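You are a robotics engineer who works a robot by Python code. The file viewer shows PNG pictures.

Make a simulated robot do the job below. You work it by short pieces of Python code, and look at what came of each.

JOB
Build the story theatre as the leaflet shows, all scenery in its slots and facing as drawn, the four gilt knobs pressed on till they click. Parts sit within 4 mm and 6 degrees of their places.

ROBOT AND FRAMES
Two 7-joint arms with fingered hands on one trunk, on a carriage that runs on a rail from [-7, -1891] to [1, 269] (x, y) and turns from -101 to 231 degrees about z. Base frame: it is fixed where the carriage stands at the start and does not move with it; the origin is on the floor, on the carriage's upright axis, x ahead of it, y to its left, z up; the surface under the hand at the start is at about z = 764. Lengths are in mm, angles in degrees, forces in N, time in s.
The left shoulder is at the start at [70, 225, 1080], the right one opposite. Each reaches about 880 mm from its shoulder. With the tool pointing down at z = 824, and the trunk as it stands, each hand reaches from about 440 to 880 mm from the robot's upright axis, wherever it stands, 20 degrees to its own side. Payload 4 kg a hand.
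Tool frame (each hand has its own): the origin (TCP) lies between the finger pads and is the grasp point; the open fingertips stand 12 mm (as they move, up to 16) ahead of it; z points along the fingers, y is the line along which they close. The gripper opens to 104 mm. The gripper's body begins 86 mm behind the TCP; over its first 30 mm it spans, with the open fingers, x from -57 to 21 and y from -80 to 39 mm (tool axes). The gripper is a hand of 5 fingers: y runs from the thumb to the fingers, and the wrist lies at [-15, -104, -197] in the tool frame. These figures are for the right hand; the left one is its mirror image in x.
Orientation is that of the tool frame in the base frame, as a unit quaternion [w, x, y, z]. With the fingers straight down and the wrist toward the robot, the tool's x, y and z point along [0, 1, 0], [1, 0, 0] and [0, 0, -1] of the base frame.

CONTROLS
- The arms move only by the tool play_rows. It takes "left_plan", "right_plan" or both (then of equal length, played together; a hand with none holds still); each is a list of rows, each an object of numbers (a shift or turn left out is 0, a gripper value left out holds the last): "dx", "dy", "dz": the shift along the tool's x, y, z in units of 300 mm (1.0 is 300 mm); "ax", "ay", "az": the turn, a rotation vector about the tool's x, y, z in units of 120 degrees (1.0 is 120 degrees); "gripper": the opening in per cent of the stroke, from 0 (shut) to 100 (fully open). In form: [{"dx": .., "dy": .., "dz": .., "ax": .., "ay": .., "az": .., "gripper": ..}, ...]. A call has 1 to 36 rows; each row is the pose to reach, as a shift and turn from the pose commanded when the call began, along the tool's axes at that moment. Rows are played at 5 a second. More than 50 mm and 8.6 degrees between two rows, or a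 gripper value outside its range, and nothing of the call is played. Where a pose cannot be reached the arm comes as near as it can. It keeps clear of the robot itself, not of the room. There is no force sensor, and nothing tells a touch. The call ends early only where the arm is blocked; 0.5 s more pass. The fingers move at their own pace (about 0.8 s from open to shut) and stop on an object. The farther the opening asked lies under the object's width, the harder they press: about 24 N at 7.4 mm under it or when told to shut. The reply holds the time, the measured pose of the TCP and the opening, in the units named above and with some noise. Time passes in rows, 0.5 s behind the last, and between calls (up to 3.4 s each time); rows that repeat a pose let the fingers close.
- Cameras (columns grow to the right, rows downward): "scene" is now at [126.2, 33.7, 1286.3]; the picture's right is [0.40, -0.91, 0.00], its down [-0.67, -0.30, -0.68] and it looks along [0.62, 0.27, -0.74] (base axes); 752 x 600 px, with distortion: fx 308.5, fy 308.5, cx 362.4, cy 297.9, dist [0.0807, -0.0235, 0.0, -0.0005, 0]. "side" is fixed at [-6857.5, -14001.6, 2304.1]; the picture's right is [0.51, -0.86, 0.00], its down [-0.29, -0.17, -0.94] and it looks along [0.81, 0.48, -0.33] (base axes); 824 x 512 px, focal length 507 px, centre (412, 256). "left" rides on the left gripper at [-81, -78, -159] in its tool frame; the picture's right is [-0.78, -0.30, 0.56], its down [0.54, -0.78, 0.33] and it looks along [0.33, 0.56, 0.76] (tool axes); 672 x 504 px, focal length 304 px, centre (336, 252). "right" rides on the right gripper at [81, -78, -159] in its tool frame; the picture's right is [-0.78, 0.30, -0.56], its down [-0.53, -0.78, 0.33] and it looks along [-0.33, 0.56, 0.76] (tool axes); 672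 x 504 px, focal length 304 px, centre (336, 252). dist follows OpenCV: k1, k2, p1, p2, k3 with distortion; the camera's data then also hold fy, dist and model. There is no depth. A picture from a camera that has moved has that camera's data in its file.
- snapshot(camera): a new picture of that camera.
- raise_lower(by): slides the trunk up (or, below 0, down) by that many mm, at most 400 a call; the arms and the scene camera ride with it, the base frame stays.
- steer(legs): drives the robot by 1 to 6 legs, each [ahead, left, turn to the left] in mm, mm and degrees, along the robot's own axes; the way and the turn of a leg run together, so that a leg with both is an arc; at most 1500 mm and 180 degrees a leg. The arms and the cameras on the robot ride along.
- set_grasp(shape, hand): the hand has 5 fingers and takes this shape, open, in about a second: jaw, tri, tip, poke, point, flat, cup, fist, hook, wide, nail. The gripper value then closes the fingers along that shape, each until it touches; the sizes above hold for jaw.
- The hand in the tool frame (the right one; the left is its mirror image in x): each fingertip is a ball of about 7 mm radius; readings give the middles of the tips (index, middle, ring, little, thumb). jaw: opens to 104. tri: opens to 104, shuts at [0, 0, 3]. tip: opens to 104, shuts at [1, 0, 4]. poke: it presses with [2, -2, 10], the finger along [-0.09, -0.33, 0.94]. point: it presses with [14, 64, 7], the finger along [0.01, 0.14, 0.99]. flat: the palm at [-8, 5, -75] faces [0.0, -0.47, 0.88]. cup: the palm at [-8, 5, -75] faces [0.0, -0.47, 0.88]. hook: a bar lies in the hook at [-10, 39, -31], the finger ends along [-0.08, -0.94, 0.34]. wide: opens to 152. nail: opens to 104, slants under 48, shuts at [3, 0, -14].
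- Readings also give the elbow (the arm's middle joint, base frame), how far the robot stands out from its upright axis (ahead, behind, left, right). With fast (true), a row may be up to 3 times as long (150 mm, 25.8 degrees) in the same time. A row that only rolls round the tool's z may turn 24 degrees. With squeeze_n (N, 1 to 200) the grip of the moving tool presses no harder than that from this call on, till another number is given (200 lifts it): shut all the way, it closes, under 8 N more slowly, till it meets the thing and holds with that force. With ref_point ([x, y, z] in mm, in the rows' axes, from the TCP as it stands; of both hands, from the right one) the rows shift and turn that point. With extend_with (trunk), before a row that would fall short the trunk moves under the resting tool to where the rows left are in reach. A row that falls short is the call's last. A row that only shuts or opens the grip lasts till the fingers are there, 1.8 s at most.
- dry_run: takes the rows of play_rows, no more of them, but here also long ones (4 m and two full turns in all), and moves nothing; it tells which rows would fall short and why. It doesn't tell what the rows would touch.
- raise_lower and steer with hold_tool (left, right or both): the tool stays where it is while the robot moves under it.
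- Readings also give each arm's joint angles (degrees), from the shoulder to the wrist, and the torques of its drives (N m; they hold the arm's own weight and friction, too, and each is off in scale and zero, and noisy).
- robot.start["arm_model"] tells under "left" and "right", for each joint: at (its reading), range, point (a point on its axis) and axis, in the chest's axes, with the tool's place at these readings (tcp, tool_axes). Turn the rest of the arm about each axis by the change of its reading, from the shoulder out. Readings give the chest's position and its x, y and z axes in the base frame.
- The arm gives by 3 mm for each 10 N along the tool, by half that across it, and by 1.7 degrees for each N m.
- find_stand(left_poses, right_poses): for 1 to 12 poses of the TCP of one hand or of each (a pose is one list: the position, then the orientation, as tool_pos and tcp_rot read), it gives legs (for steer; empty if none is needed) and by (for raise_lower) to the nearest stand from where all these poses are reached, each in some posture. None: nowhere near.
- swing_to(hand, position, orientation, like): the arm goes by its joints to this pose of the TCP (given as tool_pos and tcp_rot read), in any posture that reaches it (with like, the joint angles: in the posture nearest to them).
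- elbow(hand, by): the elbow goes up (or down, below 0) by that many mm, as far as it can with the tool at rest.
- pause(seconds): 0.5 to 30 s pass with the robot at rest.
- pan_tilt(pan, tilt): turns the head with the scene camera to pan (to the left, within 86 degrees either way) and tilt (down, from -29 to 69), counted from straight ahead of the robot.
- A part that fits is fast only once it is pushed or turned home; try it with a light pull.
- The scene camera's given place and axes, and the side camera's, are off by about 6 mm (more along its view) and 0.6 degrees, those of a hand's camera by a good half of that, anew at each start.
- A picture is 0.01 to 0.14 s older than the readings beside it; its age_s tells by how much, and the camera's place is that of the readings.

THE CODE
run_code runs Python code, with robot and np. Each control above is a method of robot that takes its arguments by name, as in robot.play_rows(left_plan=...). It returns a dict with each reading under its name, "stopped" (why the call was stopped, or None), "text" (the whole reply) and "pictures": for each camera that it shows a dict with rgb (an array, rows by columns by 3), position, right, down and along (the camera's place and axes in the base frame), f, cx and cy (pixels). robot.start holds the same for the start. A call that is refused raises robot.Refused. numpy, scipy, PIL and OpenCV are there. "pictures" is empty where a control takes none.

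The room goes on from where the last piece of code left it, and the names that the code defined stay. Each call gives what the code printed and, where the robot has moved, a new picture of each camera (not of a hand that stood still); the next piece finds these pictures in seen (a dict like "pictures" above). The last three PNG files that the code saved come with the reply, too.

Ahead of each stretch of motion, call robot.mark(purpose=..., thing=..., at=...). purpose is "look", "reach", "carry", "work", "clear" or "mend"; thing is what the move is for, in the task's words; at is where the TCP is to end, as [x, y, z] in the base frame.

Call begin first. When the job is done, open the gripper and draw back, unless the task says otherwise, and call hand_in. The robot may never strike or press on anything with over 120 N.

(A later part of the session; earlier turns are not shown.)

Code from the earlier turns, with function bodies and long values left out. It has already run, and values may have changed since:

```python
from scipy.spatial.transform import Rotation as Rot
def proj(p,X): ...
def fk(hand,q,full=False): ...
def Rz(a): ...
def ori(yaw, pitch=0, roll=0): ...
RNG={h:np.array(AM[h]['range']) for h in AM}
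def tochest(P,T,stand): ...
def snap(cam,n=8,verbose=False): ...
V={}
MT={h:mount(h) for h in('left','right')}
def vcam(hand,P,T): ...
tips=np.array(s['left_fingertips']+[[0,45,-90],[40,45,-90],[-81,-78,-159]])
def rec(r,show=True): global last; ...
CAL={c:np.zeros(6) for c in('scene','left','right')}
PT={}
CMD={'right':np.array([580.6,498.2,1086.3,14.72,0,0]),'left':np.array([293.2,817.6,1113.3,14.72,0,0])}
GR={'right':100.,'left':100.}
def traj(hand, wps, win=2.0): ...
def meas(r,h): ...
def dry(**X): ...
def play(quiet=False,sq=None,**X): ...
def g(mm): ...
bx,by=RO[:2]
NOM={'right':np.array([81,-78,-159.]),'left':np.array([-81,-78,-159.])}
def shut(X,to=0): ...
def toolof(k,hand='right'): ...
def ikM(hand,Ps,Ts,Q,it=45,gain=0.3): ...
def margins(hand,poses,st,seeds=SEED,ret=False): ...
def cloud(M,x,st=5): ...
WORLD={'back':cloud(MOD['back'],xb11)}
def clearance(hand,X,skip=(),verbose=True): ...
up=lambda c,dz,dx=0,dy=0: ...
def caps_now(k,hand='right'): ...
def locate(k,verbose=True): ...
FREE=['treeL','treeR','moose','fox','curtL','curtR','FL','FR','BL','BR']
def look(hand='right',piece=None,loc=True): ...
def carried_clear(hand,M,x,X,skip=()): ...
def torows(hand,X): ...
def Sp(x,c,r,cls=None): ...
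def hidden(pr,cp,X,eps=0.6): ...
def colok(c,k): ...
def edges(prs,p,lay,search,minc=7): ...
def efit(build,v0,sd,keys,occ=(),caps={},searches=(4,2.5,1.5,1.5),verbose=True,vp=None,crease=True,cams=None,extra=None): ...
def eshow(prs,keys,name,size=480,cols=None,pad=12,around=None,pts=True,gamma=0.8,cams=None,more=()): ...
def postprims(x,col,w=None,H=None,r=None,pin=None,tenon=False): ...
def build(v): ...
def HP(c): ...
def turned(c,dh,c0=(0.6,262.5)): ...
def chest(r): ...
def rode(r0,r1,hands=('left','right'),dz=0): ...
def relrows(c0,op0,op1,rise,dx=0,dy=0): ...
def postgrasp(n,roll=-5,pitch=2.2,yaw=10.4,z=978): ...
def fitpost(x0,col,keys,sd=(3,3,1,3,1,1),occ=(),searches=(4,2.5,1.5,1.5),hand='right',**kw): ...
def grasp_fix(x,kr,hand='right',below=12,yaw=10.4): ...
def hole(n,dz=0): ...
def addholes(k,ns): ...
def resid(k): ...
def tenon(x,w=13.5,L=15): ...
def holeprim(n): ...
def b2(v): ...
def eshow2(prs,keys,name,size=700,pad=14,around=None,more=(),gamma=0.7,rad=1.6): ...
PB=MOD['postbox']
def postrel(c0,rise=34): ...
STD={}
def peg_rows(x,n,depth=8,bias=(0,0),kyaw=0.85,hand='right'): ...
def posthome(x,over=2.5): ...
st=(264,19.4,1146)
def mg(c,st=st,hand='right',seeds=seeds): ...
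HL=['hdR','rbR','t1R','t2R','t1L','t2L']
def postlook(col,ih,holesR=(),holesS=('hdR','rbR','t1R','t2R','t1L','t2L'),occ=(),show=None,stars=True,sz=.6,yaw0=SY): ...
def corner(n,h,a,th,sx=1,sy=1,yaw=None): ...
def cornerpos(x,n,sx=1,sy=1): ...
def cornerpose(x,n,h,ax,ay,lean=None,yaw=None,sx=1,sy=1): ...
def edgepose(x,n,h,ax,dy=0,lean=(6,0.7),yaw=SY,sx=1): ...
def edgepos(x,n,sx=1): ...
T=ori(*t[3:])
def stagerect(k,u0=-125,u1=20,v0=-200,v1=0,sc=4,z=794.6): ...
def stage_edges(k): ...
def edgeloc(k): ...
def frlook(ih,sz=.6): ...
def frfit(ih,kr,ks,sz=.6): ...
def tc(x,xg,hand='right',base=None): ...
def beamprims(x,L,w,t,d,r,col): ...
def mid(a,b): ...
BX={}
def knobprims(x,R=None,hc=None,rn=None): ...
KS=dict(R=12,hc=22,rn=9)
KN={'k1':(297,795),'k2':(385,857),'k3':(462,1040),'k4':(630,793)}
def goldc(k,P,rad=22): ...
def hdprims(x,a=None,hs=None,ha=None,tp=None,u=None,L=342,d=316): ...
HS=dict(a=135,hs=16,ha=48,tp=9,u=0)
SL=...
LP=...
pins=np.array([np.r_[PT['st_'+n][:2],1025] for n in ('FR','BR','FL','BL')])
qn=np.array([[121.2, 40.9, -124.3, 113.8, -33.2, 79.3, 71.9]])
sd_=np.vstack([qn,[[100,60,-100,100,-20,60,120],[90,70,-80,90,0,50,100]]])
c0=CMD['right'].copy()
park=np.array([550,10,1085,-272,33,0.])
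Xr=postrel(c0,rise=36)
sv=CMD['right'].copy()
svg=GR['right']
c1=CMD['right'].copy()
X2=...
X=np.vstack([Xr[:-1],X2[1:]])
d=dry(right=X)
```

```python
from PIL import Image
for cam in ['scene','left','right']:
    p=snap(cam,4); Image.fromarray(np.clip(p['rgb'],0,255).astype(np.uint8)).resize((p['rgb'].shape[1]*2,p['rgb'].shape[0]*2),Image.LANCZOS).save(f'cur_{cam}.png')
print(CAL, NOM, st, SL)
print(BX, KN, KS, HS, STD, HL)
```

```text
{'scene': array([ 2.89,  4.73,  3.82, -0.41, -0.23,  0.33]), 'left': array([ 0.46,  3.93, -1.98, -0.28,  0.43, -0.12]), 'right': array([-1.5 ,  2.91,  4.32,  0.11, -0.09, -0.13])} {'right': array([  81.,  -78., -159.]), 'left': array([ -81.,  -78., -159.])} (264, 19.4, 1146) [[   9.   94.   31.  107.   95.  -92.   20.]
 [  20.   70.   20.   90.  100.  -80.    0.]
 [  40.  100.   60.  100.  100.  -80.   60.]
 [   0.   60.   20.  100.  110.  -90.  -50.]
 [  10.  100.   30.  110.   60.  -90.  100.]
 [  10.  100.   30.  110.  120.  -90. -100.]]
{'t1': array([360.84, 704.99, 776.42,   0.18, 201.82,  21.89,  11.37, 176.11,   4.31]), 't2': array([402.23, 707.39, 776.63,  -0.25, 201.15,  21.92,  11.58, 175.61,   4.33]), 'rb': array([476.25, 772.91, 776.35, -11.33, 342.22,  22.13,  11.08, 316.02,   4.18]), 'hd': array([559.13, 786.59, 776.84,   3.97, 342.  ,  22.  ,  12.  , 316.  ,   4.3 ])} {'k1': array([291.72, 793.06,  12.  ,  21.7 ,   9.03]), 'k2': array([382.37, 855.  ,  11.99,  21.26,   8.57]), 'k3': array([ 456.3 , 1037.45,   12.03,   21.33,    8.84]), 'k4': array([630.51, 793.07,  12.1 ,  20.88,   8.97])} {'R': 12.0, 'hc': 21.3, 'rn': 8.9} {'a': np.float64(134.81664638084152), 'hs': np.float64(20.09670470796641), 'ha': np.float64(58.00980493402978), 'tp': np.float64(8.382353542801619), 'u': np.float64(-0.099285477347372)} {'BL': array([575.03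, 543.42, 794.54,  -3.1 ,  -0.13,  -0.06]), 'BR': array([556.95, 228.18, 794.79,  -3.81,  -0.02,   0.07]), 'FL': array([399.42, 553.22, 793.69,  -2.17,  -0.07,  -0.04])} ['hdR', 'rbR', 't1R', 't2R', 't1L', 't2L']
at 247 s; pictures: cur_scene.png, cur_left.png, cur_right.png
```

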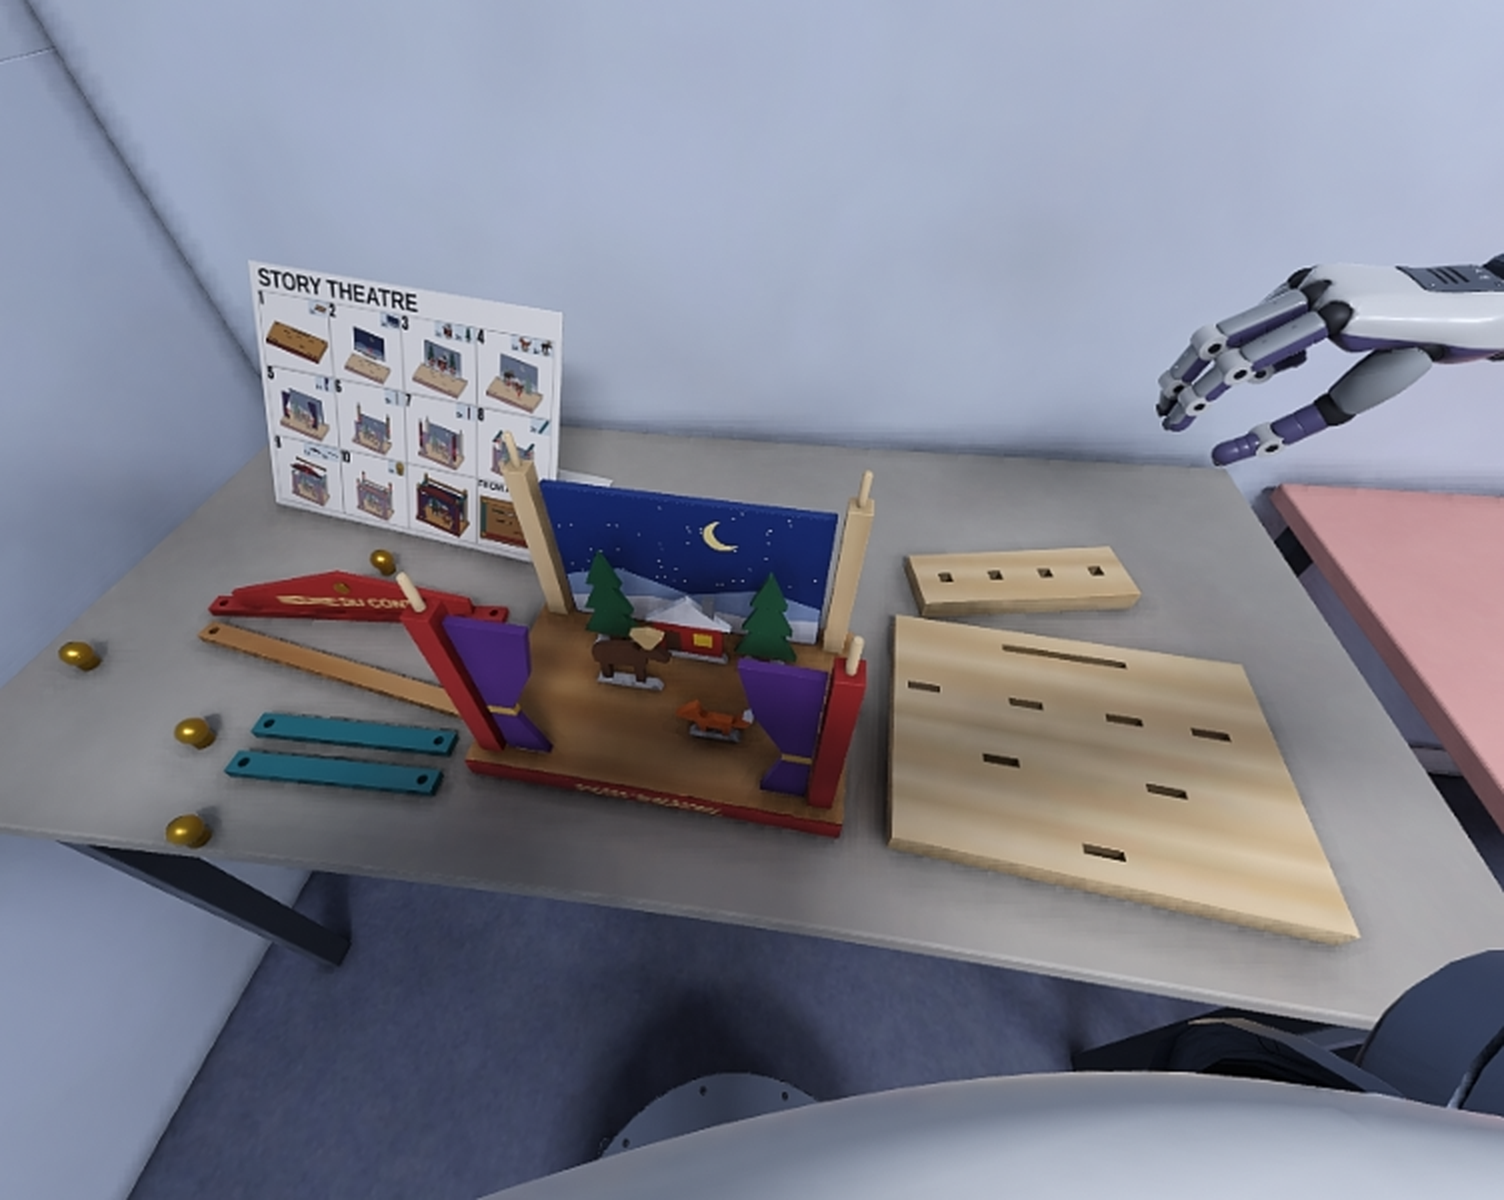

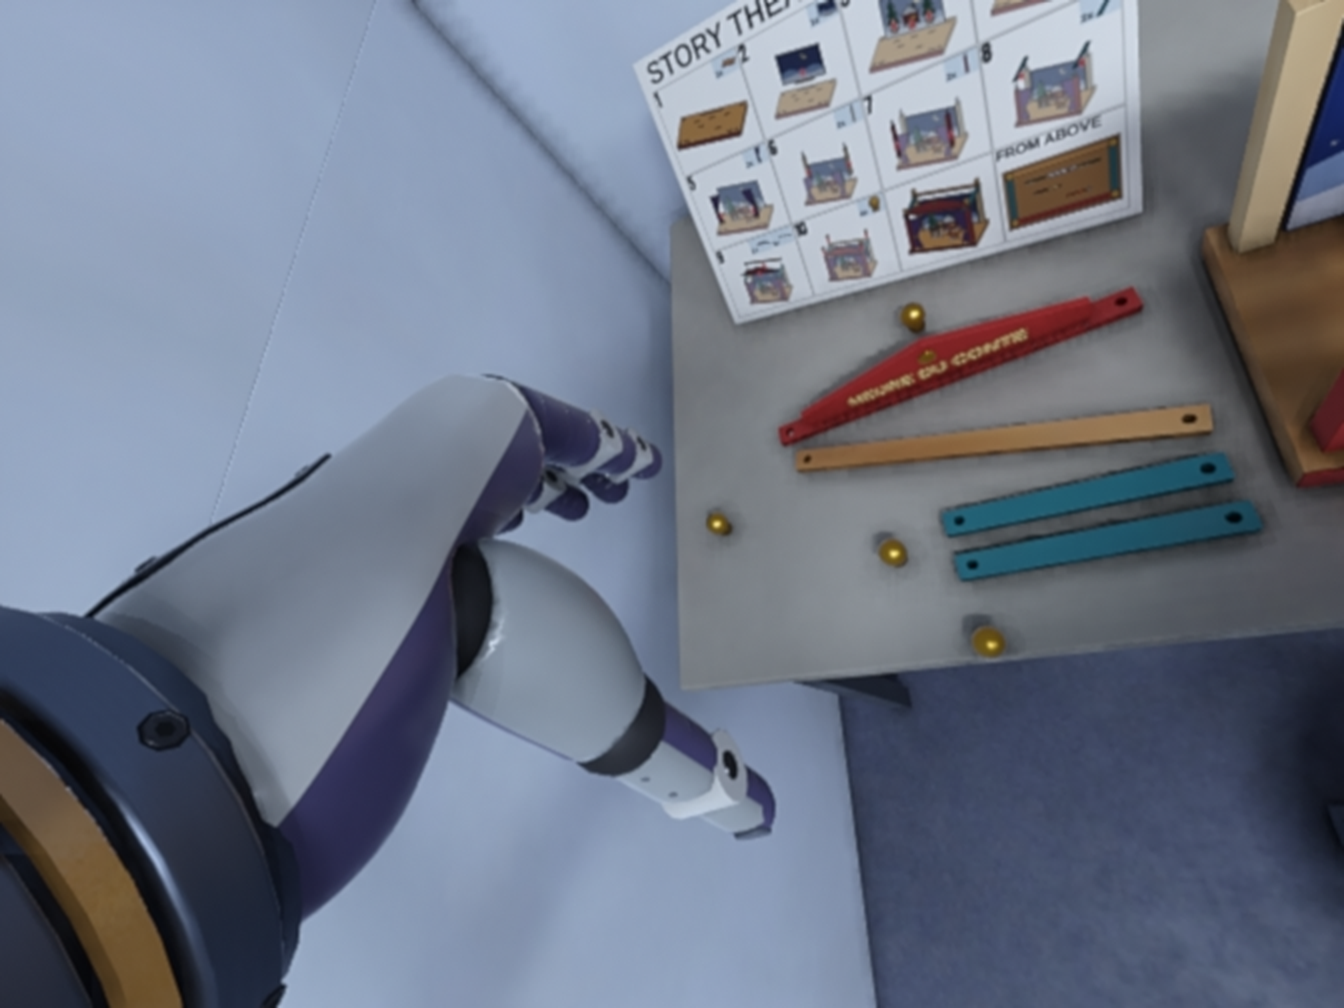

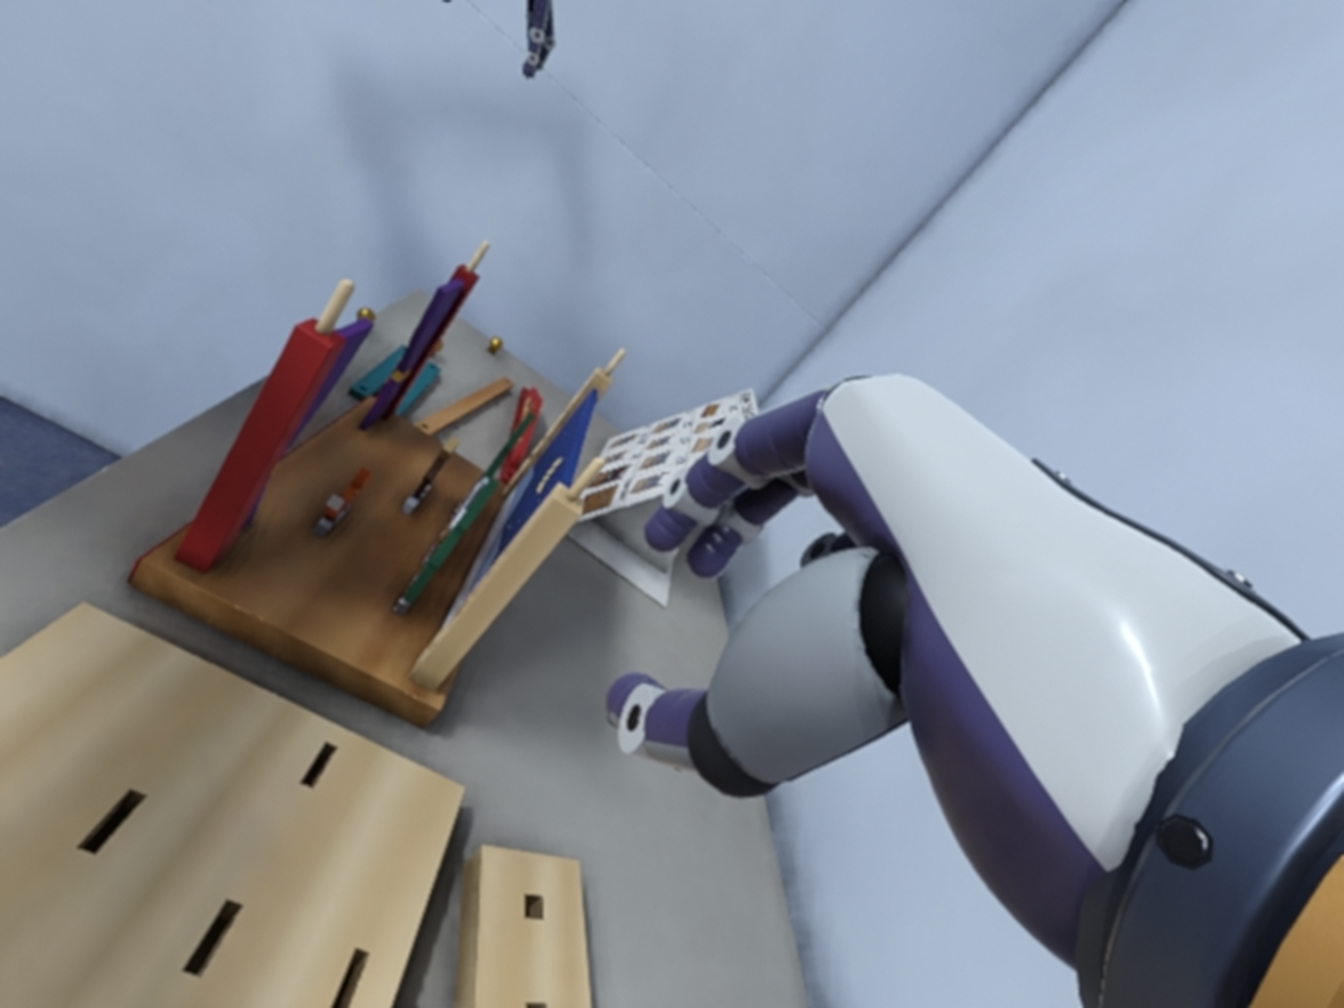

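```python
SLs=SL
def beamgrasp(n,pitch=2.0,dz=11.5,back=0.8):
    b=BX[n]; yaw=b[3]; T=ori(yaw,0,0)
    P=np.array([b[0],b[1],764.7+dz])+T[:,1]*back
    return np.r_[P,yaw,pitch,0]
G2=beamgrasp('t2',back=-0.8)
print(G2, mg(G2,st=st,hand='left',seeds=SLs))
X=traj('left',[(up(G2,110,-10,25),g(27),42),(up(G2,24),g(27),26)],win=2.5)
print(np.round(X,1))
clearance('left',np.vstack([X,np.r_[G2,g(27)]]))
r=dry(left=X)
print(last['left_fingertips'], last['chest position'])
```

```text
[401.43 707.4  776.2   -0.25   2.     0.  ] (34, [18, 55, -29, 110, 46, -57, 16])
[[ 251.7  836.3 1176.3   18.9    0.     0.    98.3]
 [ 261.   829.4 1157.    17.6    0.2    0.    93.4]
 [ 275.9  818.2 1125.9   15.6    0.4    0.    85.7]
 [ 292.4  806.  1091.8   13.3    0.6    0.    77.2]
 [ 308.8  793.8 1057.7   11.1    0.8    0.    68.7]
 [ 325.3  781.6 1023.5    8.8    1.1    0.    60.2]
 [ 341.7  769.4  989.4    6.6    1.3    0.    51.7]
 [ 358.1  757.1  955.3    4.3    1.5    0.    43.2]
 [ 374.3  745.   921.4    2.1    1.8    0.    34.9]
 [ 386.5  734.5  890.6    0.6    1.9    0.    29. ]
 [ 393.7  725.9  863.6   -0.2    2.     0.    26.2]
 [ 396.8  718.9  839.7   -0.3    2.     0.    26. ]
 [ 399.3  712.7  818.3   -0.3    2.     0.    26. ]
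 [ 400.9  708.8  805.    -0.3    2.     0.    26. ]
 [ 401.4  707.4  800.2   -0.3    2.     0.    26. ]]
clearance (mm,row,part): {}
15 rows: every row is in reach
left fingertips at the last pose, as now bent (base frame): [[459.0, 701.0, 800.0], [460.0, 718.0, 799.0], [461.0, 735.0, 803.0], [458.0, 750.0, 822.0], [342.0, 708.0, 797.0]]
[[-6.0, 57.7, 3.0], [10.8, 58.8, 4.1], [27.6, 60.2, 0.3], [43.3, 57.0, -19.1], [0.1, -59.2, 1.9]] [0.1, 266.7, 1145.1]
at 247 s; pictures: scene, side
```

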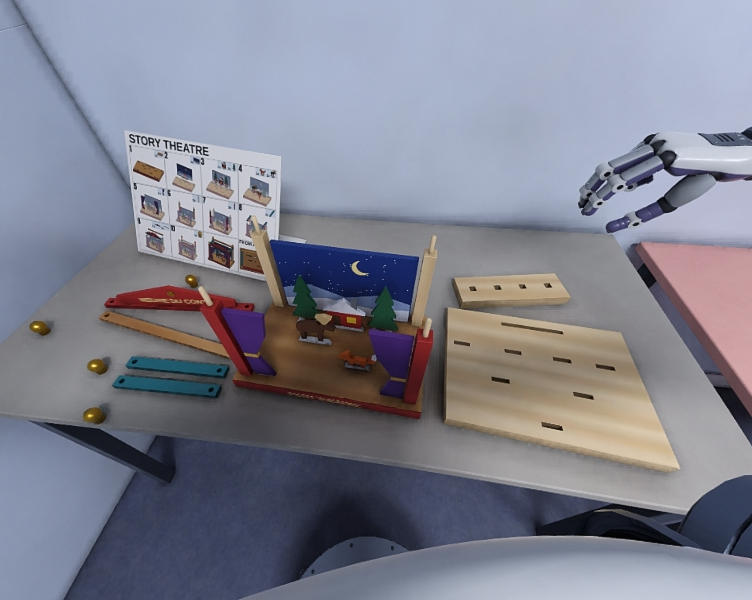

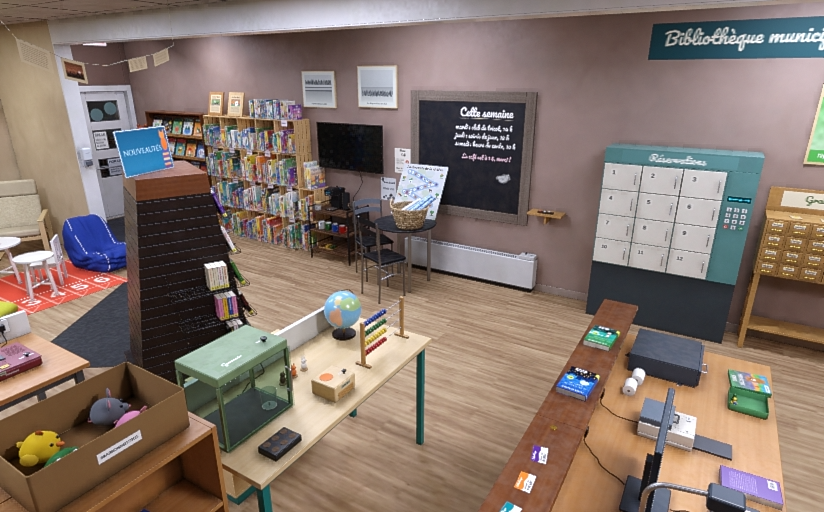

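```python
G2=beamgrasp('t2',back=0.8)
robot.mark(purpose='reach',thing='teal side beam',at=[float(v) for v in G2[:3]])
r=rec(robot.set_grasp(shape='tri',hand='left'),show=False)
X=traj('left',[(up(G2,110,-10,25),g(27),42),(up(G2,24),g(27),26)],win=2.5)
r=play(left=X,sq=8)
kl,ks=look('left',loc=False)
print(kl,ks,toolof(kl,'left'))
```

```text
left t 251.5 cmd [403.03 707.39 800.2   -0.25   2.     0.  ] 
  meas-cmd [-1.13 -0.79 -1.    0.09  0.03  0.08] open 27.1 q [-67.4, 123.7, 30.1, 111.9, 30.6, -22.6, 78.7] 
  tq [12.81, 3.3, 5.72, 0.2, -0.3, -0.04, 0.12] chest z 1149.4 elbow [78.3, 825.3, 1210.2] 
  tips [[-8.8, 21.5, 4.5], [8.9, 20.2, 4.4], [24.7, -6.2, -55.0], [36.7, -7.6, -62.0], [0.3, -22.8, 3.3]]
L_95 S_95 [403.94 704.92 798.66  -0.34   1.95   0.15]
at 251 s; pictures: scene, left, side
```

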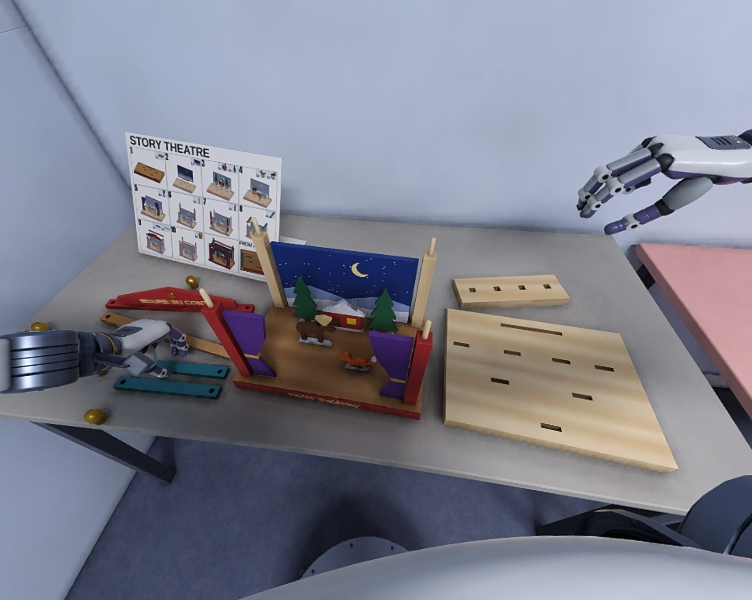

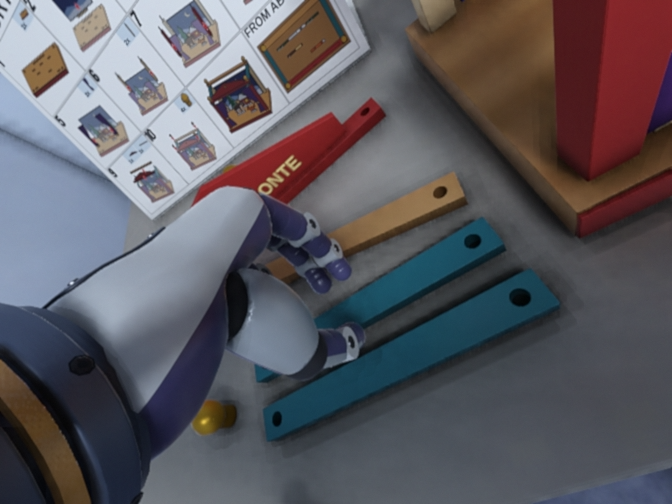

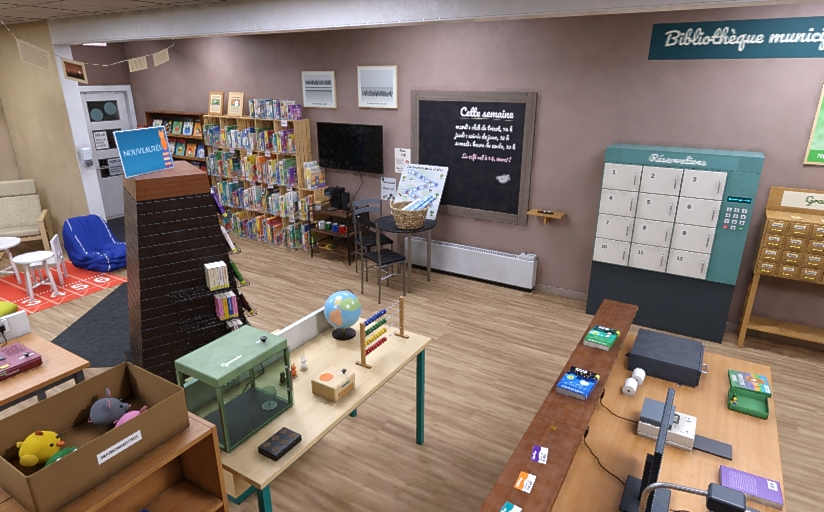

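```python
rs=V[kl]['rs']; print(np.mean([meas(a,'left') for a in rs],0), np.std([meas(a,'left') for a in rs],0)); print(MT['left'][0],MT['right'][0])
print({n:np.round(PT[n],1) for n in ['hdR','rbR','t1R','t2R','t1L','t2L','hdL','rbL'] if n in PT})
addholes(kl,['hdR','rbR','t1R','t2R','t1L']); resid(kl); locate(kl); resid(kl)
print(toolof(kl,'left'))
def bx(n): b=BX[n]; return np.r_[b[:4],0,0]
def bp(n,x=None):
    if n=='hd': return hdprims(bx(n) if x is None else x)
    L,d=(202,176) if n[0]=='t' else (342,316)
    return beamprims(bx(n) if x is None else x,L,22,12,d,4.3,'teal' if n[0]=='t' else 'nat')
tl=toolof(kl,'left'); T=ori(*tl[3:]); tips=np.array(last['left_fingertips'])
tp=[Sp(np.zeros(6),tl[:3]+T@t,7) for t in tips[[0,1,4]]]
eshow2(bp('t1')+bp('t2')+bp('rb'),[kl],'a.png',size=1100,around=[(360,600,776),(360,810,776),(440,600,776)],more=tp,pad=30)
```

```text
Traceback (most recent call last):
  File "code178", line 1, in <module>
    rs=V[kl]['rs']; print(np.mean([meas(a,'left') for a in rs],0), np.std([meas(a,'left') for a in rs],0)); print(MT['left'][0],MT['right'][0])
                                   ~~~~^^^^^^^^^^
  File "code20", line 29, in meas
    e=eul(q2R(r[h+'_tcp_rot']));e[0]=CMD[h][3]+(e[0]-CMD[h][3]+180)%360-180
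              ~^^^^^^^^^^^^^^
KeyError: 'left_tcp_rot'
at 251 s; pictures: none, as the robot has not moved
```

```python
print(MT['left'][0],MT['right'][0]); print(meas(last,'left'))
print({n:np.round(PT[n],1) for n in ['hdR','rbR','t1R','t2R','t1L','t2L','hdL','rbL'] if n in PT})
addholes(kl,['hdR','rbR','t1R','t2R','t1L']); resid(kl); locate(kl); resid(kl)
print(toolof(kl,'left'))
def bx(n): b=BX[n]; return np.r_[b[:4],0,0]
def bp(n,x=None):
    if n=='hd': return hdprims(bx(n) if x is None else x)
    L,d=(202,176) if n[0]=='t' else (342,316)
    return beamprims(bx(n) if x is None else x,L,22,12,d,4.3,'teal' if n[0]=='t' else 'nat')
tl=toolof(kl,'left'); T=ori(*tl[3:]); tips=np.array(last['left_fingertips'])
tp=[Sp(np.zeros(6),tl[:3]+T@t,7) for t in tips[[0,1,4]]]
eshow2(bp('t1')+bp('t2')+bp('rb'),[kl],'a.png',size=1100,around=[(360,600,776),(360,810,776),(440,600,776)],more=tp,pad=30)
```

```text
[ -81.4  -76.3 -159.8] [  80.62  -77.12 -157.18]
[401.9  706.6  799.2   -0.16   2.03   0.08]
{'hdR': array([569.3, 629. , 776.8]), 'rbR': array([445. , 617.9, 776.7]), 't1R': array([360.8, 616.9, 776.8]), 't2R': array([401.5, 619.5, 776.8]), 't1L': array([360.3, 792.7, 776.8]), 't2L': array([402.5, 795.3, 776.8]), 'hdL': array([547.8, 944. , 776.8]), 'rbL': array([507.1, 927.7, 776.7])}
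L_95 {'hdR': [-1.7, 0.9], 'rbR': [-1.7, 1.2], 't1R': [-1.6, 1.8], 't2R': [-1.6, 1.5], 't1L': [-1.4, 2.0]}
L_95 e [-0.7   1.06  0.48  0.   -0.05  0.11] n 5 rms px 0.06
L_95 {'hdR': [-0.2, -0.0], 'rbR': [-0.1, -0.0], 't1R': [-0.0, 0.0], 't2R': [0.1, 0.0], 't1L': [0.1, 0.0]}
[403.21 706.15 799.21  -0.23   2.     0.15]
at 251 s; pictures: a.png
```

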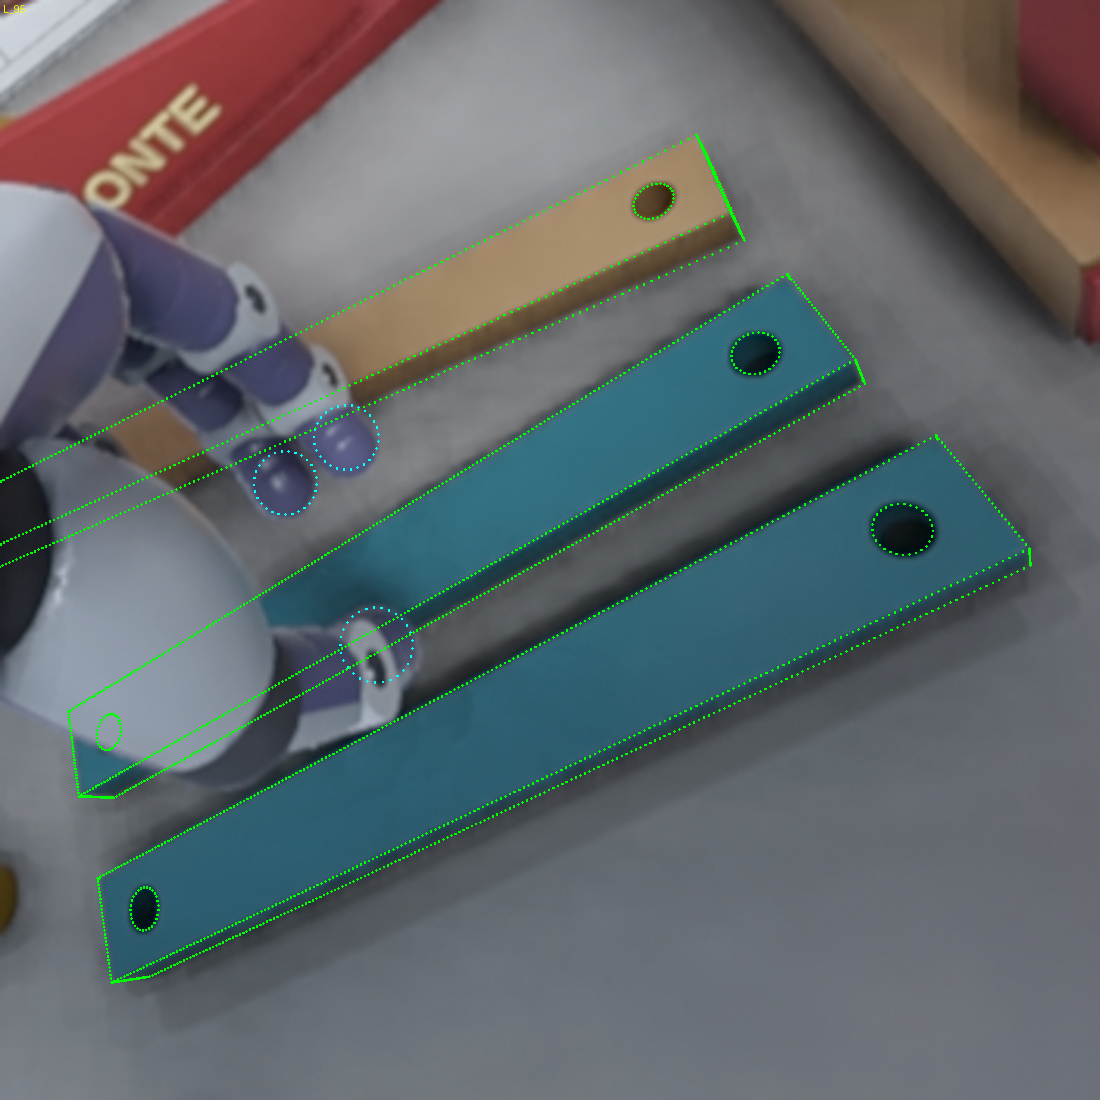

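```python
c=CMD['left'].copy(); c[:3]=[403.3,708.6,778.2]
X=shut(traj('left',[(c,None,9)],win=1.5))
r=play(left=X,sq=8)
kl,ks=look('left',loc=False)
addholes(kl,['hdR','rbR','t1R','t1L']); locate(kl); resid(kl)
print(toolof(kl,'left'))
def beamfit(n,x0,keys,sd=(2,2,1,1,1,1),occ=(),searches=(4,2.5,1.5,1.5),**kw):
    cp=caps_now(keys[0],'left'); caps={k:cp for k in keys}
    return efit(lambda v:bp(n,v),x0,sd,keys,occ=occ,caps=caps,searches=searches,**kw)
x=beamfit('t2',bx('t2'),[kl])
eshow2(bp('t2',x),[kl],'a.png',size=1000,around=[(400,600,776),(400,810,776),(440,600,776)],more=bp('t1'),pad=30)
```

```text
left t 253.9 cmd [403.3  708.6  778.2   -0.25   2.     0.  ] 
  meas-cmd [-1.4   0.8  -0.    0.09  0.03  0.08] open 17.1 q [-66.4, 129.8, 22.8, 110.0, 13.6, -19.8, 100.1] 
  tq [13.23, 3.75, 4.9, 0.03, -0.38, -0.31, 0.07] chest z 1145.3 elbow [109.7, 812.6, 1215.3] 
  tips [[-9.9, 14.9, 4.4], [9.5, 15.4, 4.5], [25.0, -7.9, -60.5], [36.4, -7.9, -66.9], [-0.2, -17.3, 3.0]]
L_96 e [ 1.47 -0.54  0.1   0.32  0.05  0.03] n 4 rms px 0.39
L_96 {'hdR': [-0.4, 0.1], 'rbR': [0.5, 0.7], 't1R': [0.1, -0.3], 't1L': [-0.4, -0.1]}
[405.24 707.91 777.09  -0.26   2.     0.41]
   {'L_96': (120, 0.18)}
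  v [403.58 707.55 774.06  -0.24  -0.83   1.38] sd [0.33 0.12 0.64 0.27 0.44 0.54]
at 254 s; pictures: scene, left, side, a.png
```

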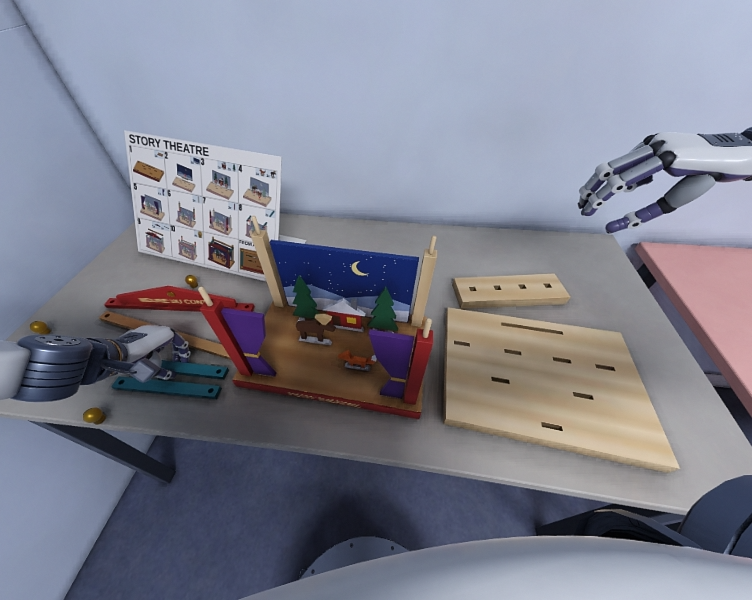

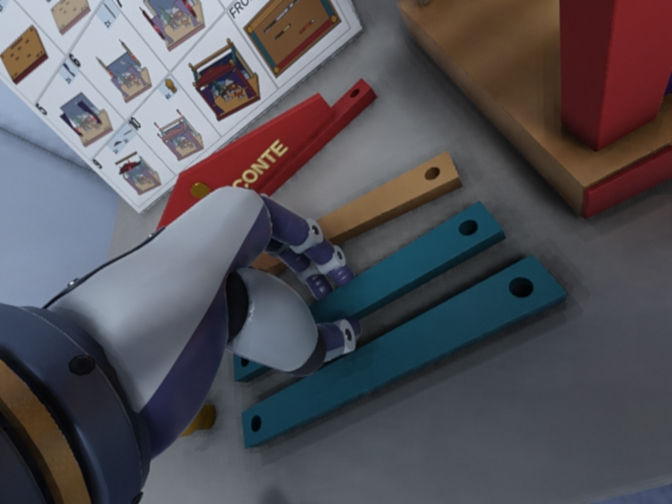

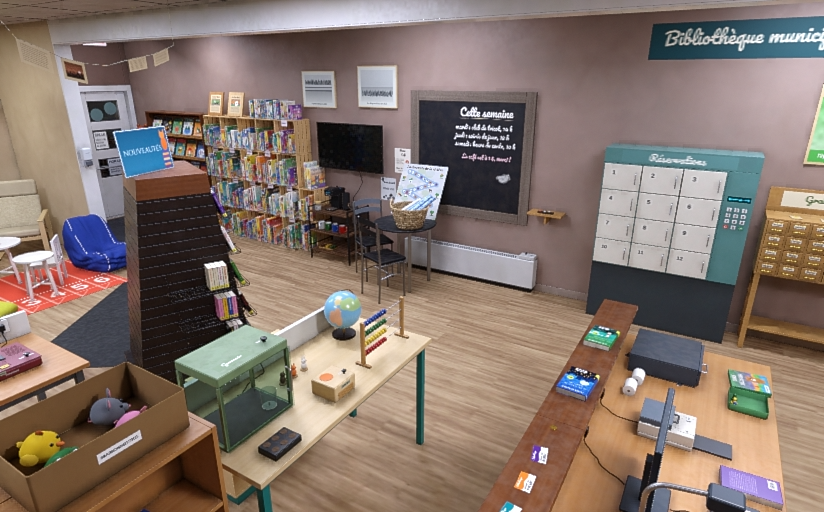

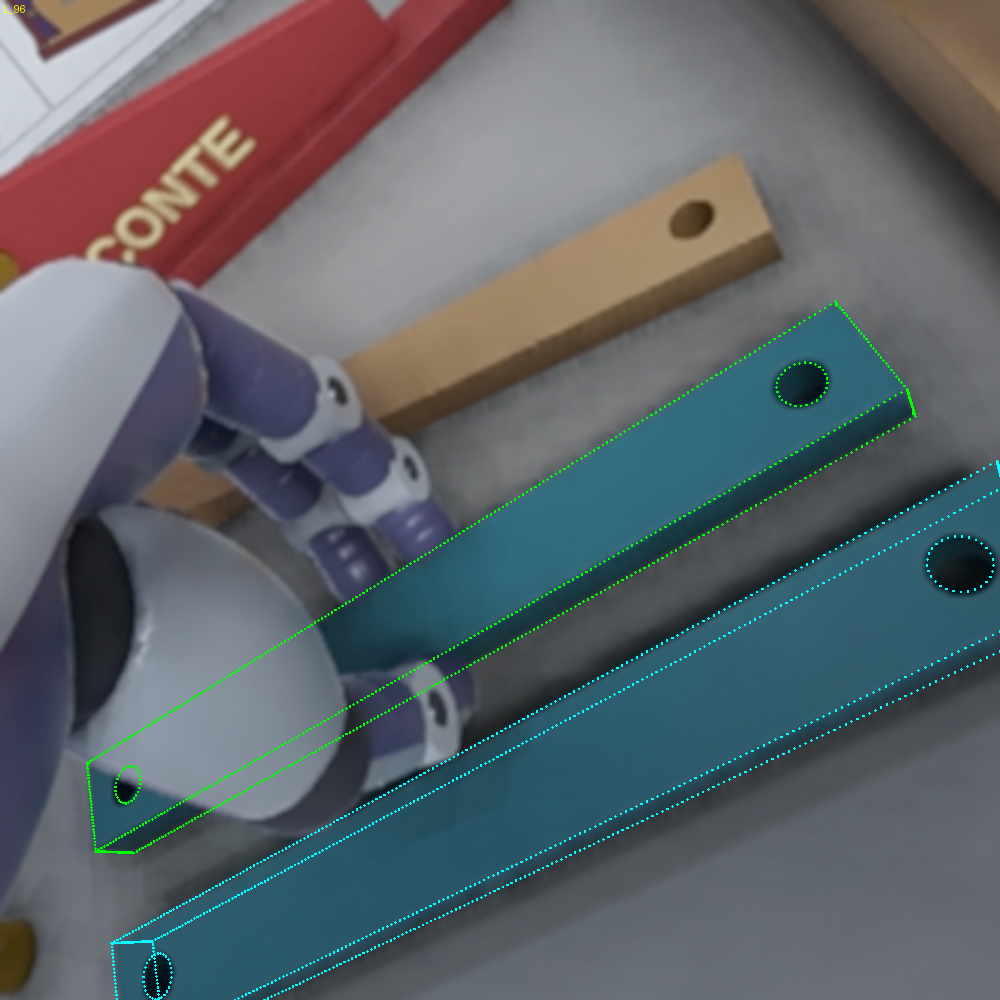

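```python
print([(j['range']) for j in robot.start['arm_model']['left']['joints']] if 'joints' in robot.start['arm_model']['left'] else robot.start['arm_model']['left'])
PIN={'BL':np.array([575.0,543.4]),'BR':np.array([556.9,228.2]),'FL':np.array([399.4,553.2]),'FR':np.array([380.9,238.6])}
xb=np.array([402.6,707.4,776.7,-0.25,0,0])
def goal(a,b,z):
    # local +y runs from pin a to pin b
    d=PIN[b]-PIN[a]; return np.r_[(PIN[a]+PIN[b])/2,z,np.degrees(np.arctan2(d[1],d[0]))-90,0,0]
xg=goal('FL','BL',1054); cH=tc(xb,xg,'left'); print(xg,cH,mg(cH,st=st,hand='left',seeds=SLs))
c0=CMD['left'].copy()
w1=up(c0,45); w2=np.r_[c0[0]+15,c0[1]-5,930,-40,2,0]; w3=np.r_[450,650,1078,-88,2,0]; w4=up(cH,18,-4,14)
X=traj('left',[(w1,None,22),(w2,None,36),(w3,None,36),(w4,None,32),(cH,None,12)],win=2.5)
print(np.round(X,1))
MB={'parts':[([(-101,-12),(101,-12),(101,0),(-101,0)],22,'teal')],'paint':[]}
clearance('left',X); carried_clear('left',MB,xb,X); r=dry(left=X)
```

```text
{'at': [10.19, 93.97, 29.99, 107.82, 94.34, -91.88, 19.75], 'range': [[-66.0, 170.0], [-23.0, 147.0], [-147.0, 147.0], [2.0, 144.0], [-164.0, 164.0], [-115.0, 115.0], [-172.0, 172.0]], 'point': [[70.0, 155.0, 0.0], [70.0, 225.0, 0.0], [68.7, 326.8, 7.0], [81.1, 563.5, 36.1], [160.4, 547.6, 101.9], [319.6, 474.0, 230.8], [352.7, 474.0, 186.9]], 'axis': [[0.0, -1.0, 0.0], [0.9842, 0.0, 0.1769], [0.0123, -0.9976, -0.0682], [0.6448, 0.06, -0.762], [-0.7314, 0.3382, -0.5922], [-0.2704, -0.941, -0.2035], [-0.6018, 0.0002, 0.7986]], 'slides': [False, False, False, False, False, False, False], 'tcp': [424.0, 459.0, 33.6], 'tool_axes': [[0.0005, 1.0, 0.0002], [1.0, -0.0005, 0.0], [0.0, 0.0002, -1.0]]}
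[ 487.2   548.3  1054.    -93.19    0.      0.  ] [ 488.36  547.54 1055.5   -93.2     2.      0.  ] (22, [90, 32, -71, 74, 121, -93, -64])
[[ 403.3  708.6  782.7   -0.3    2.     0.     0. ]
 [ 403.3  708.6  795.1   -0.3    2.     0.     0. ]
 [ 403.8  708.4  814.8   -1.6    2.     0.     0. ]
 [ 405.4  707.9  835.9   -5.8    2.     0.     0. ]
 [ 408.   707.   856.8  -12.8    2.     0.     0. ]
 [ 411.   706.   877.7  -20.5    2.     0.     0. ]
 [ 413.9  705.1  898.6  -28.3    2.     0.     0. ]
 [ 417.1  703.1  919.9  -36.1    2.     0.     0. ]
 [ 421.2  698.2  942.4  -43.9    2.     0.     0. ]
 [ 426.   690.6  965.9  -51.7    2.     0.     0. ]
 [ 431.1  681.9  989.9  -59.4    2.     0.     0. ]
 [ 436.3  673.2 1013.9  -67.2    2.     0.     0. ]
 [ 441.4  664.5 1037.9  -75.     2.     0.     0. ]
 [ 447.1  654.1 1059.7  -82.2    2.     0.     0. ]
 [ 454.9  636.6 1072.6  -87.4    2.     0.     0. ]
 [ 464.9  611.6 1076.   -90.3    2.     0.     0. ]
 [ 475.5  584.2 1074.   -91.8    2.     0.     0. ]
 [ 482.9  564.3 1069.4  -92.8    2.     0.     0. ]
 [ 486.8  553.1 1062.6  -93.2    2.     0.     0. ]
 [ 487.9  549.  1057.4  -93.2    2.     0.     0. ]
 [ 488.4  547.5 1055.5  -93.2    2.     0.     0. ]]
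clearance (mm,row,part): {}
carried clearance {'pBL': (12.0, 20), 'pFL': (11.9, 20)}
21 rows: left hand would fall short: row 19, 20, 21 (row 19: joint 1, 2 at its end (1 is at the shoulder); short by 8.0 mm and 0.0 degrees; another posture of the arm reaches the last pose; with extend_with the robot looks for a place from which the rows are in reach)
left fingertips at the last pose, as now bent (base frame): [[478.0, 533.0, 1052.0], [496.0, 532.0, 1052.0], [514.0, 556.0, 1117.0], [525.0, 556.0, 1123.0], [489.0, 564.0, 1052.0]]
at 254 s; pictures: scene, side
```

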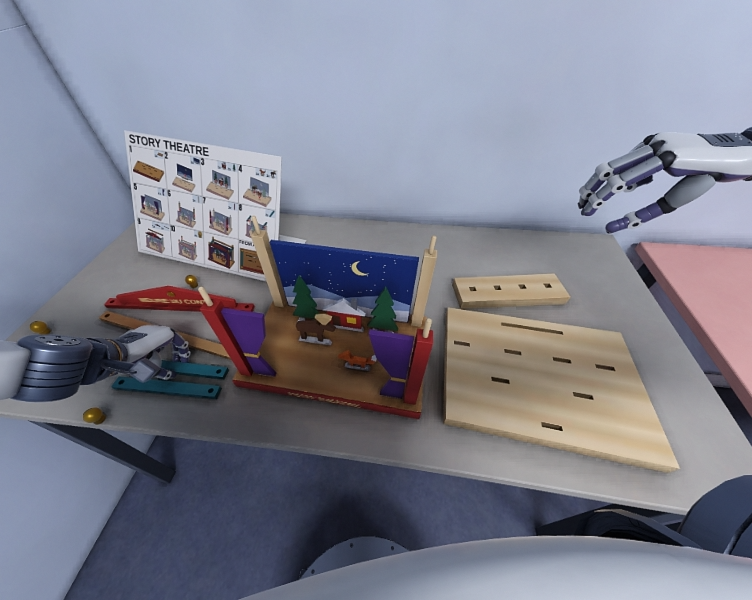

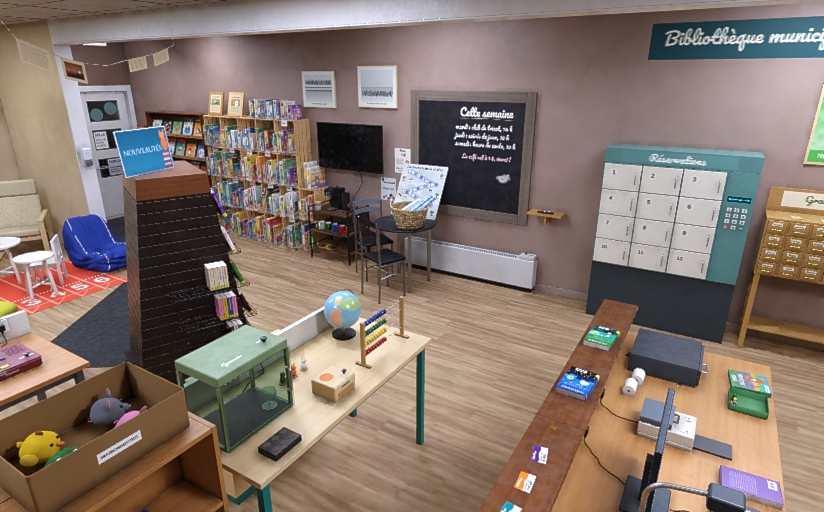

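```python
def manifold(hand,c,q0,stand,n=60,step=4,pr=True,every=4):
    P,T=tochest(*HP(c),stand); lo,hi=RNG[hand].T; out=[]
    def solve(q):
        for k in range(30):
            p,R,pts,ax=fk(hand,q,True); e=np.r_[(P-p)/300,Rot.from_matrix(T@R.T).as_rotvec()]
            J=np.vstack([np.cross(ax,p-pts).T/300,ax.T]); dq=J.T@np.linalg.solve(J@J.T+1e-5*np.eye(6),e); dq*=min(1,0.3/max(abs(dq).max(),1e-9)); q=q+np.degrees(dq)
            if np.linalg.norm(e)<1e-4:break
        return q,J,pts
    q,J,pts=solve(np.array(q0,float)); n0=np.linalg.svd(J)[2][-1]
    for s in (-1,1):
        qq=q.copy(); nv=n0*s; L=[]
        for i in range(n):
            qq,J,pts=solve(qq+nv*step); n1=np.linalg.svd(J)[2][-1]; nv=n1*np.sign(n1@nv)
            m=np.minimum(qq-lo,hi-qq).min(); L.append((qq.copy(),m,Rz(stand[1])@pts[3]+[0,stand[0],stand[2]]))
            if m<-8:break
        out=out+L if s==1 else L[::-1]
    if pr:
        for q_,m,el in out[::every]: print(np.round(q_).astype(int),round(m),np.round(el))
    return out
q0=last['left_joint angles']
print('grasp'); o=manifold('left',c0,q0,st,n=110,every=6)
print('hover'); o=manifold('left',cH,[90,32,-71,74,121,-93,-64],st,n=110,every=6)
```

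```text
grasp
[-74 122  37 109  31 -23  75] -8 [  73.  828. 1181.]
[-69 127  27 109  20 -20  91] -3 [  96.  818. 1207.]
[-65 133  19 109   5 -19 112] 1 [ 121.  803. 1231.]
[-63 139  13 109  -9 -19 130] 3 [ 142.  787. 1248.]
[-61 145   7 109 -22 -21 149] 2 [ 165.  768. 1263.]
[-61 152   1 109 -34 -24 167] -5 [ 194.  740. 1276.]
hover
[ 126   23 -137   74  173  -73  -94] -9 [ 201.  703. 1322.]
[ 119   29 -123   74  159  -75  -85] 5 [ 199.  730. 1286.]
[ 111   32 -107   74  146  -79  -77] 18 [ 202.  748. 1245.]
[101  33 -90  74 134 -85 -71] 30 [ 208.  756. 1202.]
[ 91  32 -74  74 123 -92 -65] 23 [ 217.  754. 1159.]
[  81   28  -54   74  110 -101  -60] 14 [ 232.  737. 1109.]
[  74   22  -39   74   98 -111  -58] 4 [ 248.  710. 1071.]
[  68   13  -24   74   85 -121  -58] -6 [ 266.  671. 1041.]
at 254 s; pictures: none, as the robot has not moved
```

```python
FLIP=np.array([[-60,135,30,90,60,-50,30],[-55,140,60,74,140,-75,-85],[-40,130,40,80,150,-70,-90],[-60,130,23,110,14,-20,100]],float)
def mgf(c,stand):
    P,T=tochest(*HP(c),stand); ns=len(FLIP)
    Q,err,m,pts=ikM('left',np.tile(P,(ns,1)),np.tile(T,(ns,1,1)),FLIP,it=70)
    m=np.where((err<2)&(Q[:,1]>90),m,-99); i=m.argmax(); return round(m[i]),np.round(Q[i]).astype(int).tolist()
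NORM=np.array([[20,55,-29,110,46,-57,16],[90,32,-71,74,121,-93,-64],[60,40,-50,90,90,-80,0],[80,10,-70,70,130,-90,-100],[40,60,-40,90,60,-60,60]],float)
cS=up(cH,-47)
cR=tc(xb,goal('FR','BR',1054),'left')
poses={'t1':beamgrasp('t1'),'Rh':cR,'Rs':up(cR,-47),'rb':beamgrasp('rb'),'rbp':np.array([566,386,1060,-3.4,2,0]),'hd':np.array([559,787,815,4,3.5,0]),'hdp':np.array([390,396,1100,-3.4,3.5,0]),'k3':np.array([456,1037,790,20,2,0]),'kFR':np.array([381,238.6,1050,-30,2,0]),'kBR':np.array([557,228,1050,-30,2,0])}
for h in (19.4,10,2,-5):
    s_=(264,h,1146); print(h,mgf(cH,s_),mgf(cS,s_)); print('    ',{n:mg(c,st=s_,hand='left',seeds=NORM)[0] for n,c in poses.items()},'right',mg(CMD['right'],st=s_,hand='right',seeds=np.array([last['right_joint angles']])))
```

```text
19.4 (-99, [-66, 147, 68, 74, 150, -78, -80]) (-99, [-66, 147, 62, 76, 152, -72, -84])
     {'t1': 28, 'Rh': 23, 'Rs': 24, 'rb': 61, 'rbp': 38, 'hd': 67, 'hdp': 17, 'k3': 30, 'kFR': 25, 'kBR': 21} right (38, [100, 94, -91, 90, -24, 77, 104])
10 (8, [-50, 139, 45, 84, -19, 71, 94]) (7, [-53, 140, 41, 86, -18, 66, 90])
     {'t1': 23, 'Rh': 36, 'Rs': 37, 'rb': 54, 'rbp': 41, 'hd': 63, 'hdp': 10, 'k3': 42, 'kFR': 19, 'kBR': 33} right (40, [98, 79, -92, 85, -22, 75, 103])
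2 (17, [-39, 130, 33, 92, -20, 69, 95]) (17, [-43, 130, 30, 94, -19, 64, 91])
     {'t1': 20, 'Rh': 45, 'Rs': 45, 'rb': 49, 'rbp': 35, 'hd': 57, 'hdp': 5, 'k3': 48, 'kFR': 13, 'kBR': 43} right (40, [98, 65, -93, 79, -20, 75, 101])
-5 (25, [-26, 122, 20, 97, -23, 69, 97]) (26, [-29, 121, 17, 99, -23, 64, 93])
     {'t1': 18, 'Rh': 40, 'Rs': 38, 'rb': 47, 'rbp': 29, 'hd': 53, 'hdp': 0, 'k3': 22, 'kFR': 8, 'kBR': 39} right (39, [98, 53, -94, 73, -18, 76, 99])
at 254 s; pictures: none, as the robot has not moved
```

```python
def rotc(c,a,ctr=np.array([1.6,264.0])):
    o=np.array(c,float).copy(); o[:2]=ctr+Rz(a)[:2,:2]@(o[:2]-ctr); o[3]+=a; return o
TURN=-18
cA=rotc(up(cH,18),-TURN); print(cA)
w1=up(c0,45); w2=np.r_[c0[0]-8,c0[1]-4,900,-28,2,0]
X=traj('left',[(w1,None,22),(w2,None,36),(cA,None,36)],win=2.5)
print(np.round(X,1))
clearance('left',X); carried_clear('left',MB,xb,X)
X2=np.vstack([X,[np.r_[up(cA,-d),0] for d in (20,40,66)]])
r=robot.dry_run(left_plan=torows('left',X2)); print(r['text'])
Xt=np.array([np.r_[rotc(cA,a),0] for a in np.linspace(0,TURN,10)]); clearance('left',Xt); carried_clear('left',MB,xb,Xt)
```

```text
[ 376.92  684.08 1073.5   -75.2     2.      0.  ]
[[ 403.3  708.6  782.9   -0.3    2.     0.     0. ]
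 [ 403.3  708.6  795.8   -0.3    2.     0.     0. ]
 [ 402.9  708.4  816.3   -1.8    2.     0.     0. ]
 [ 401.6  707.7  838.3   -6.3    2.     0.     0. ]
 [ 399.4  706.7  860.3  -13.6    2.     0.     0. ]
 [ 397.1  705.4  882.6  -21.6    2.     0.     0. ]
 [ 394.5  703.4  907.4  -29.5    2.     0.     0. ]
 [ 391.6  700.5  934.9  -37.5    2.     0.     0. ]
 [ 388.5  697.   964.1  -45.4    2.     0.     0. ]
 [ 385.4  693.6  993.4  -53.4    2.     0.     0. ]
 [ 382.3  690.1 1022.6  -61.3    2.     0.     0. ]
 [ 379.4  686.9 1050.   -68.8    2.     0.     0. ]
 [ 377.6  684.8 1067.3  -73.5    2.     0.     0. ]
 [ 376.9  684.1 1073.5  -75.2    2.     0.     0. ]]
clearance (mm,row,part): {}
carried clearance {}
every row is in reach
left fingertips at the last pose, as now bent (base frame): [[372.0, 667.0, 1005.0], [389.0, 672.0, 1005.0], [398.0, 700.0, 1069.0], [409.0, 703.0, 1075.0], [372.0, 701.0, 1004.0]]
clearance (mm,row,part): {}
carried clearance {'pBL': (29.9, 9), 'pFL': (29.9, 9)}
at 254 s; pictures: scene, side
```

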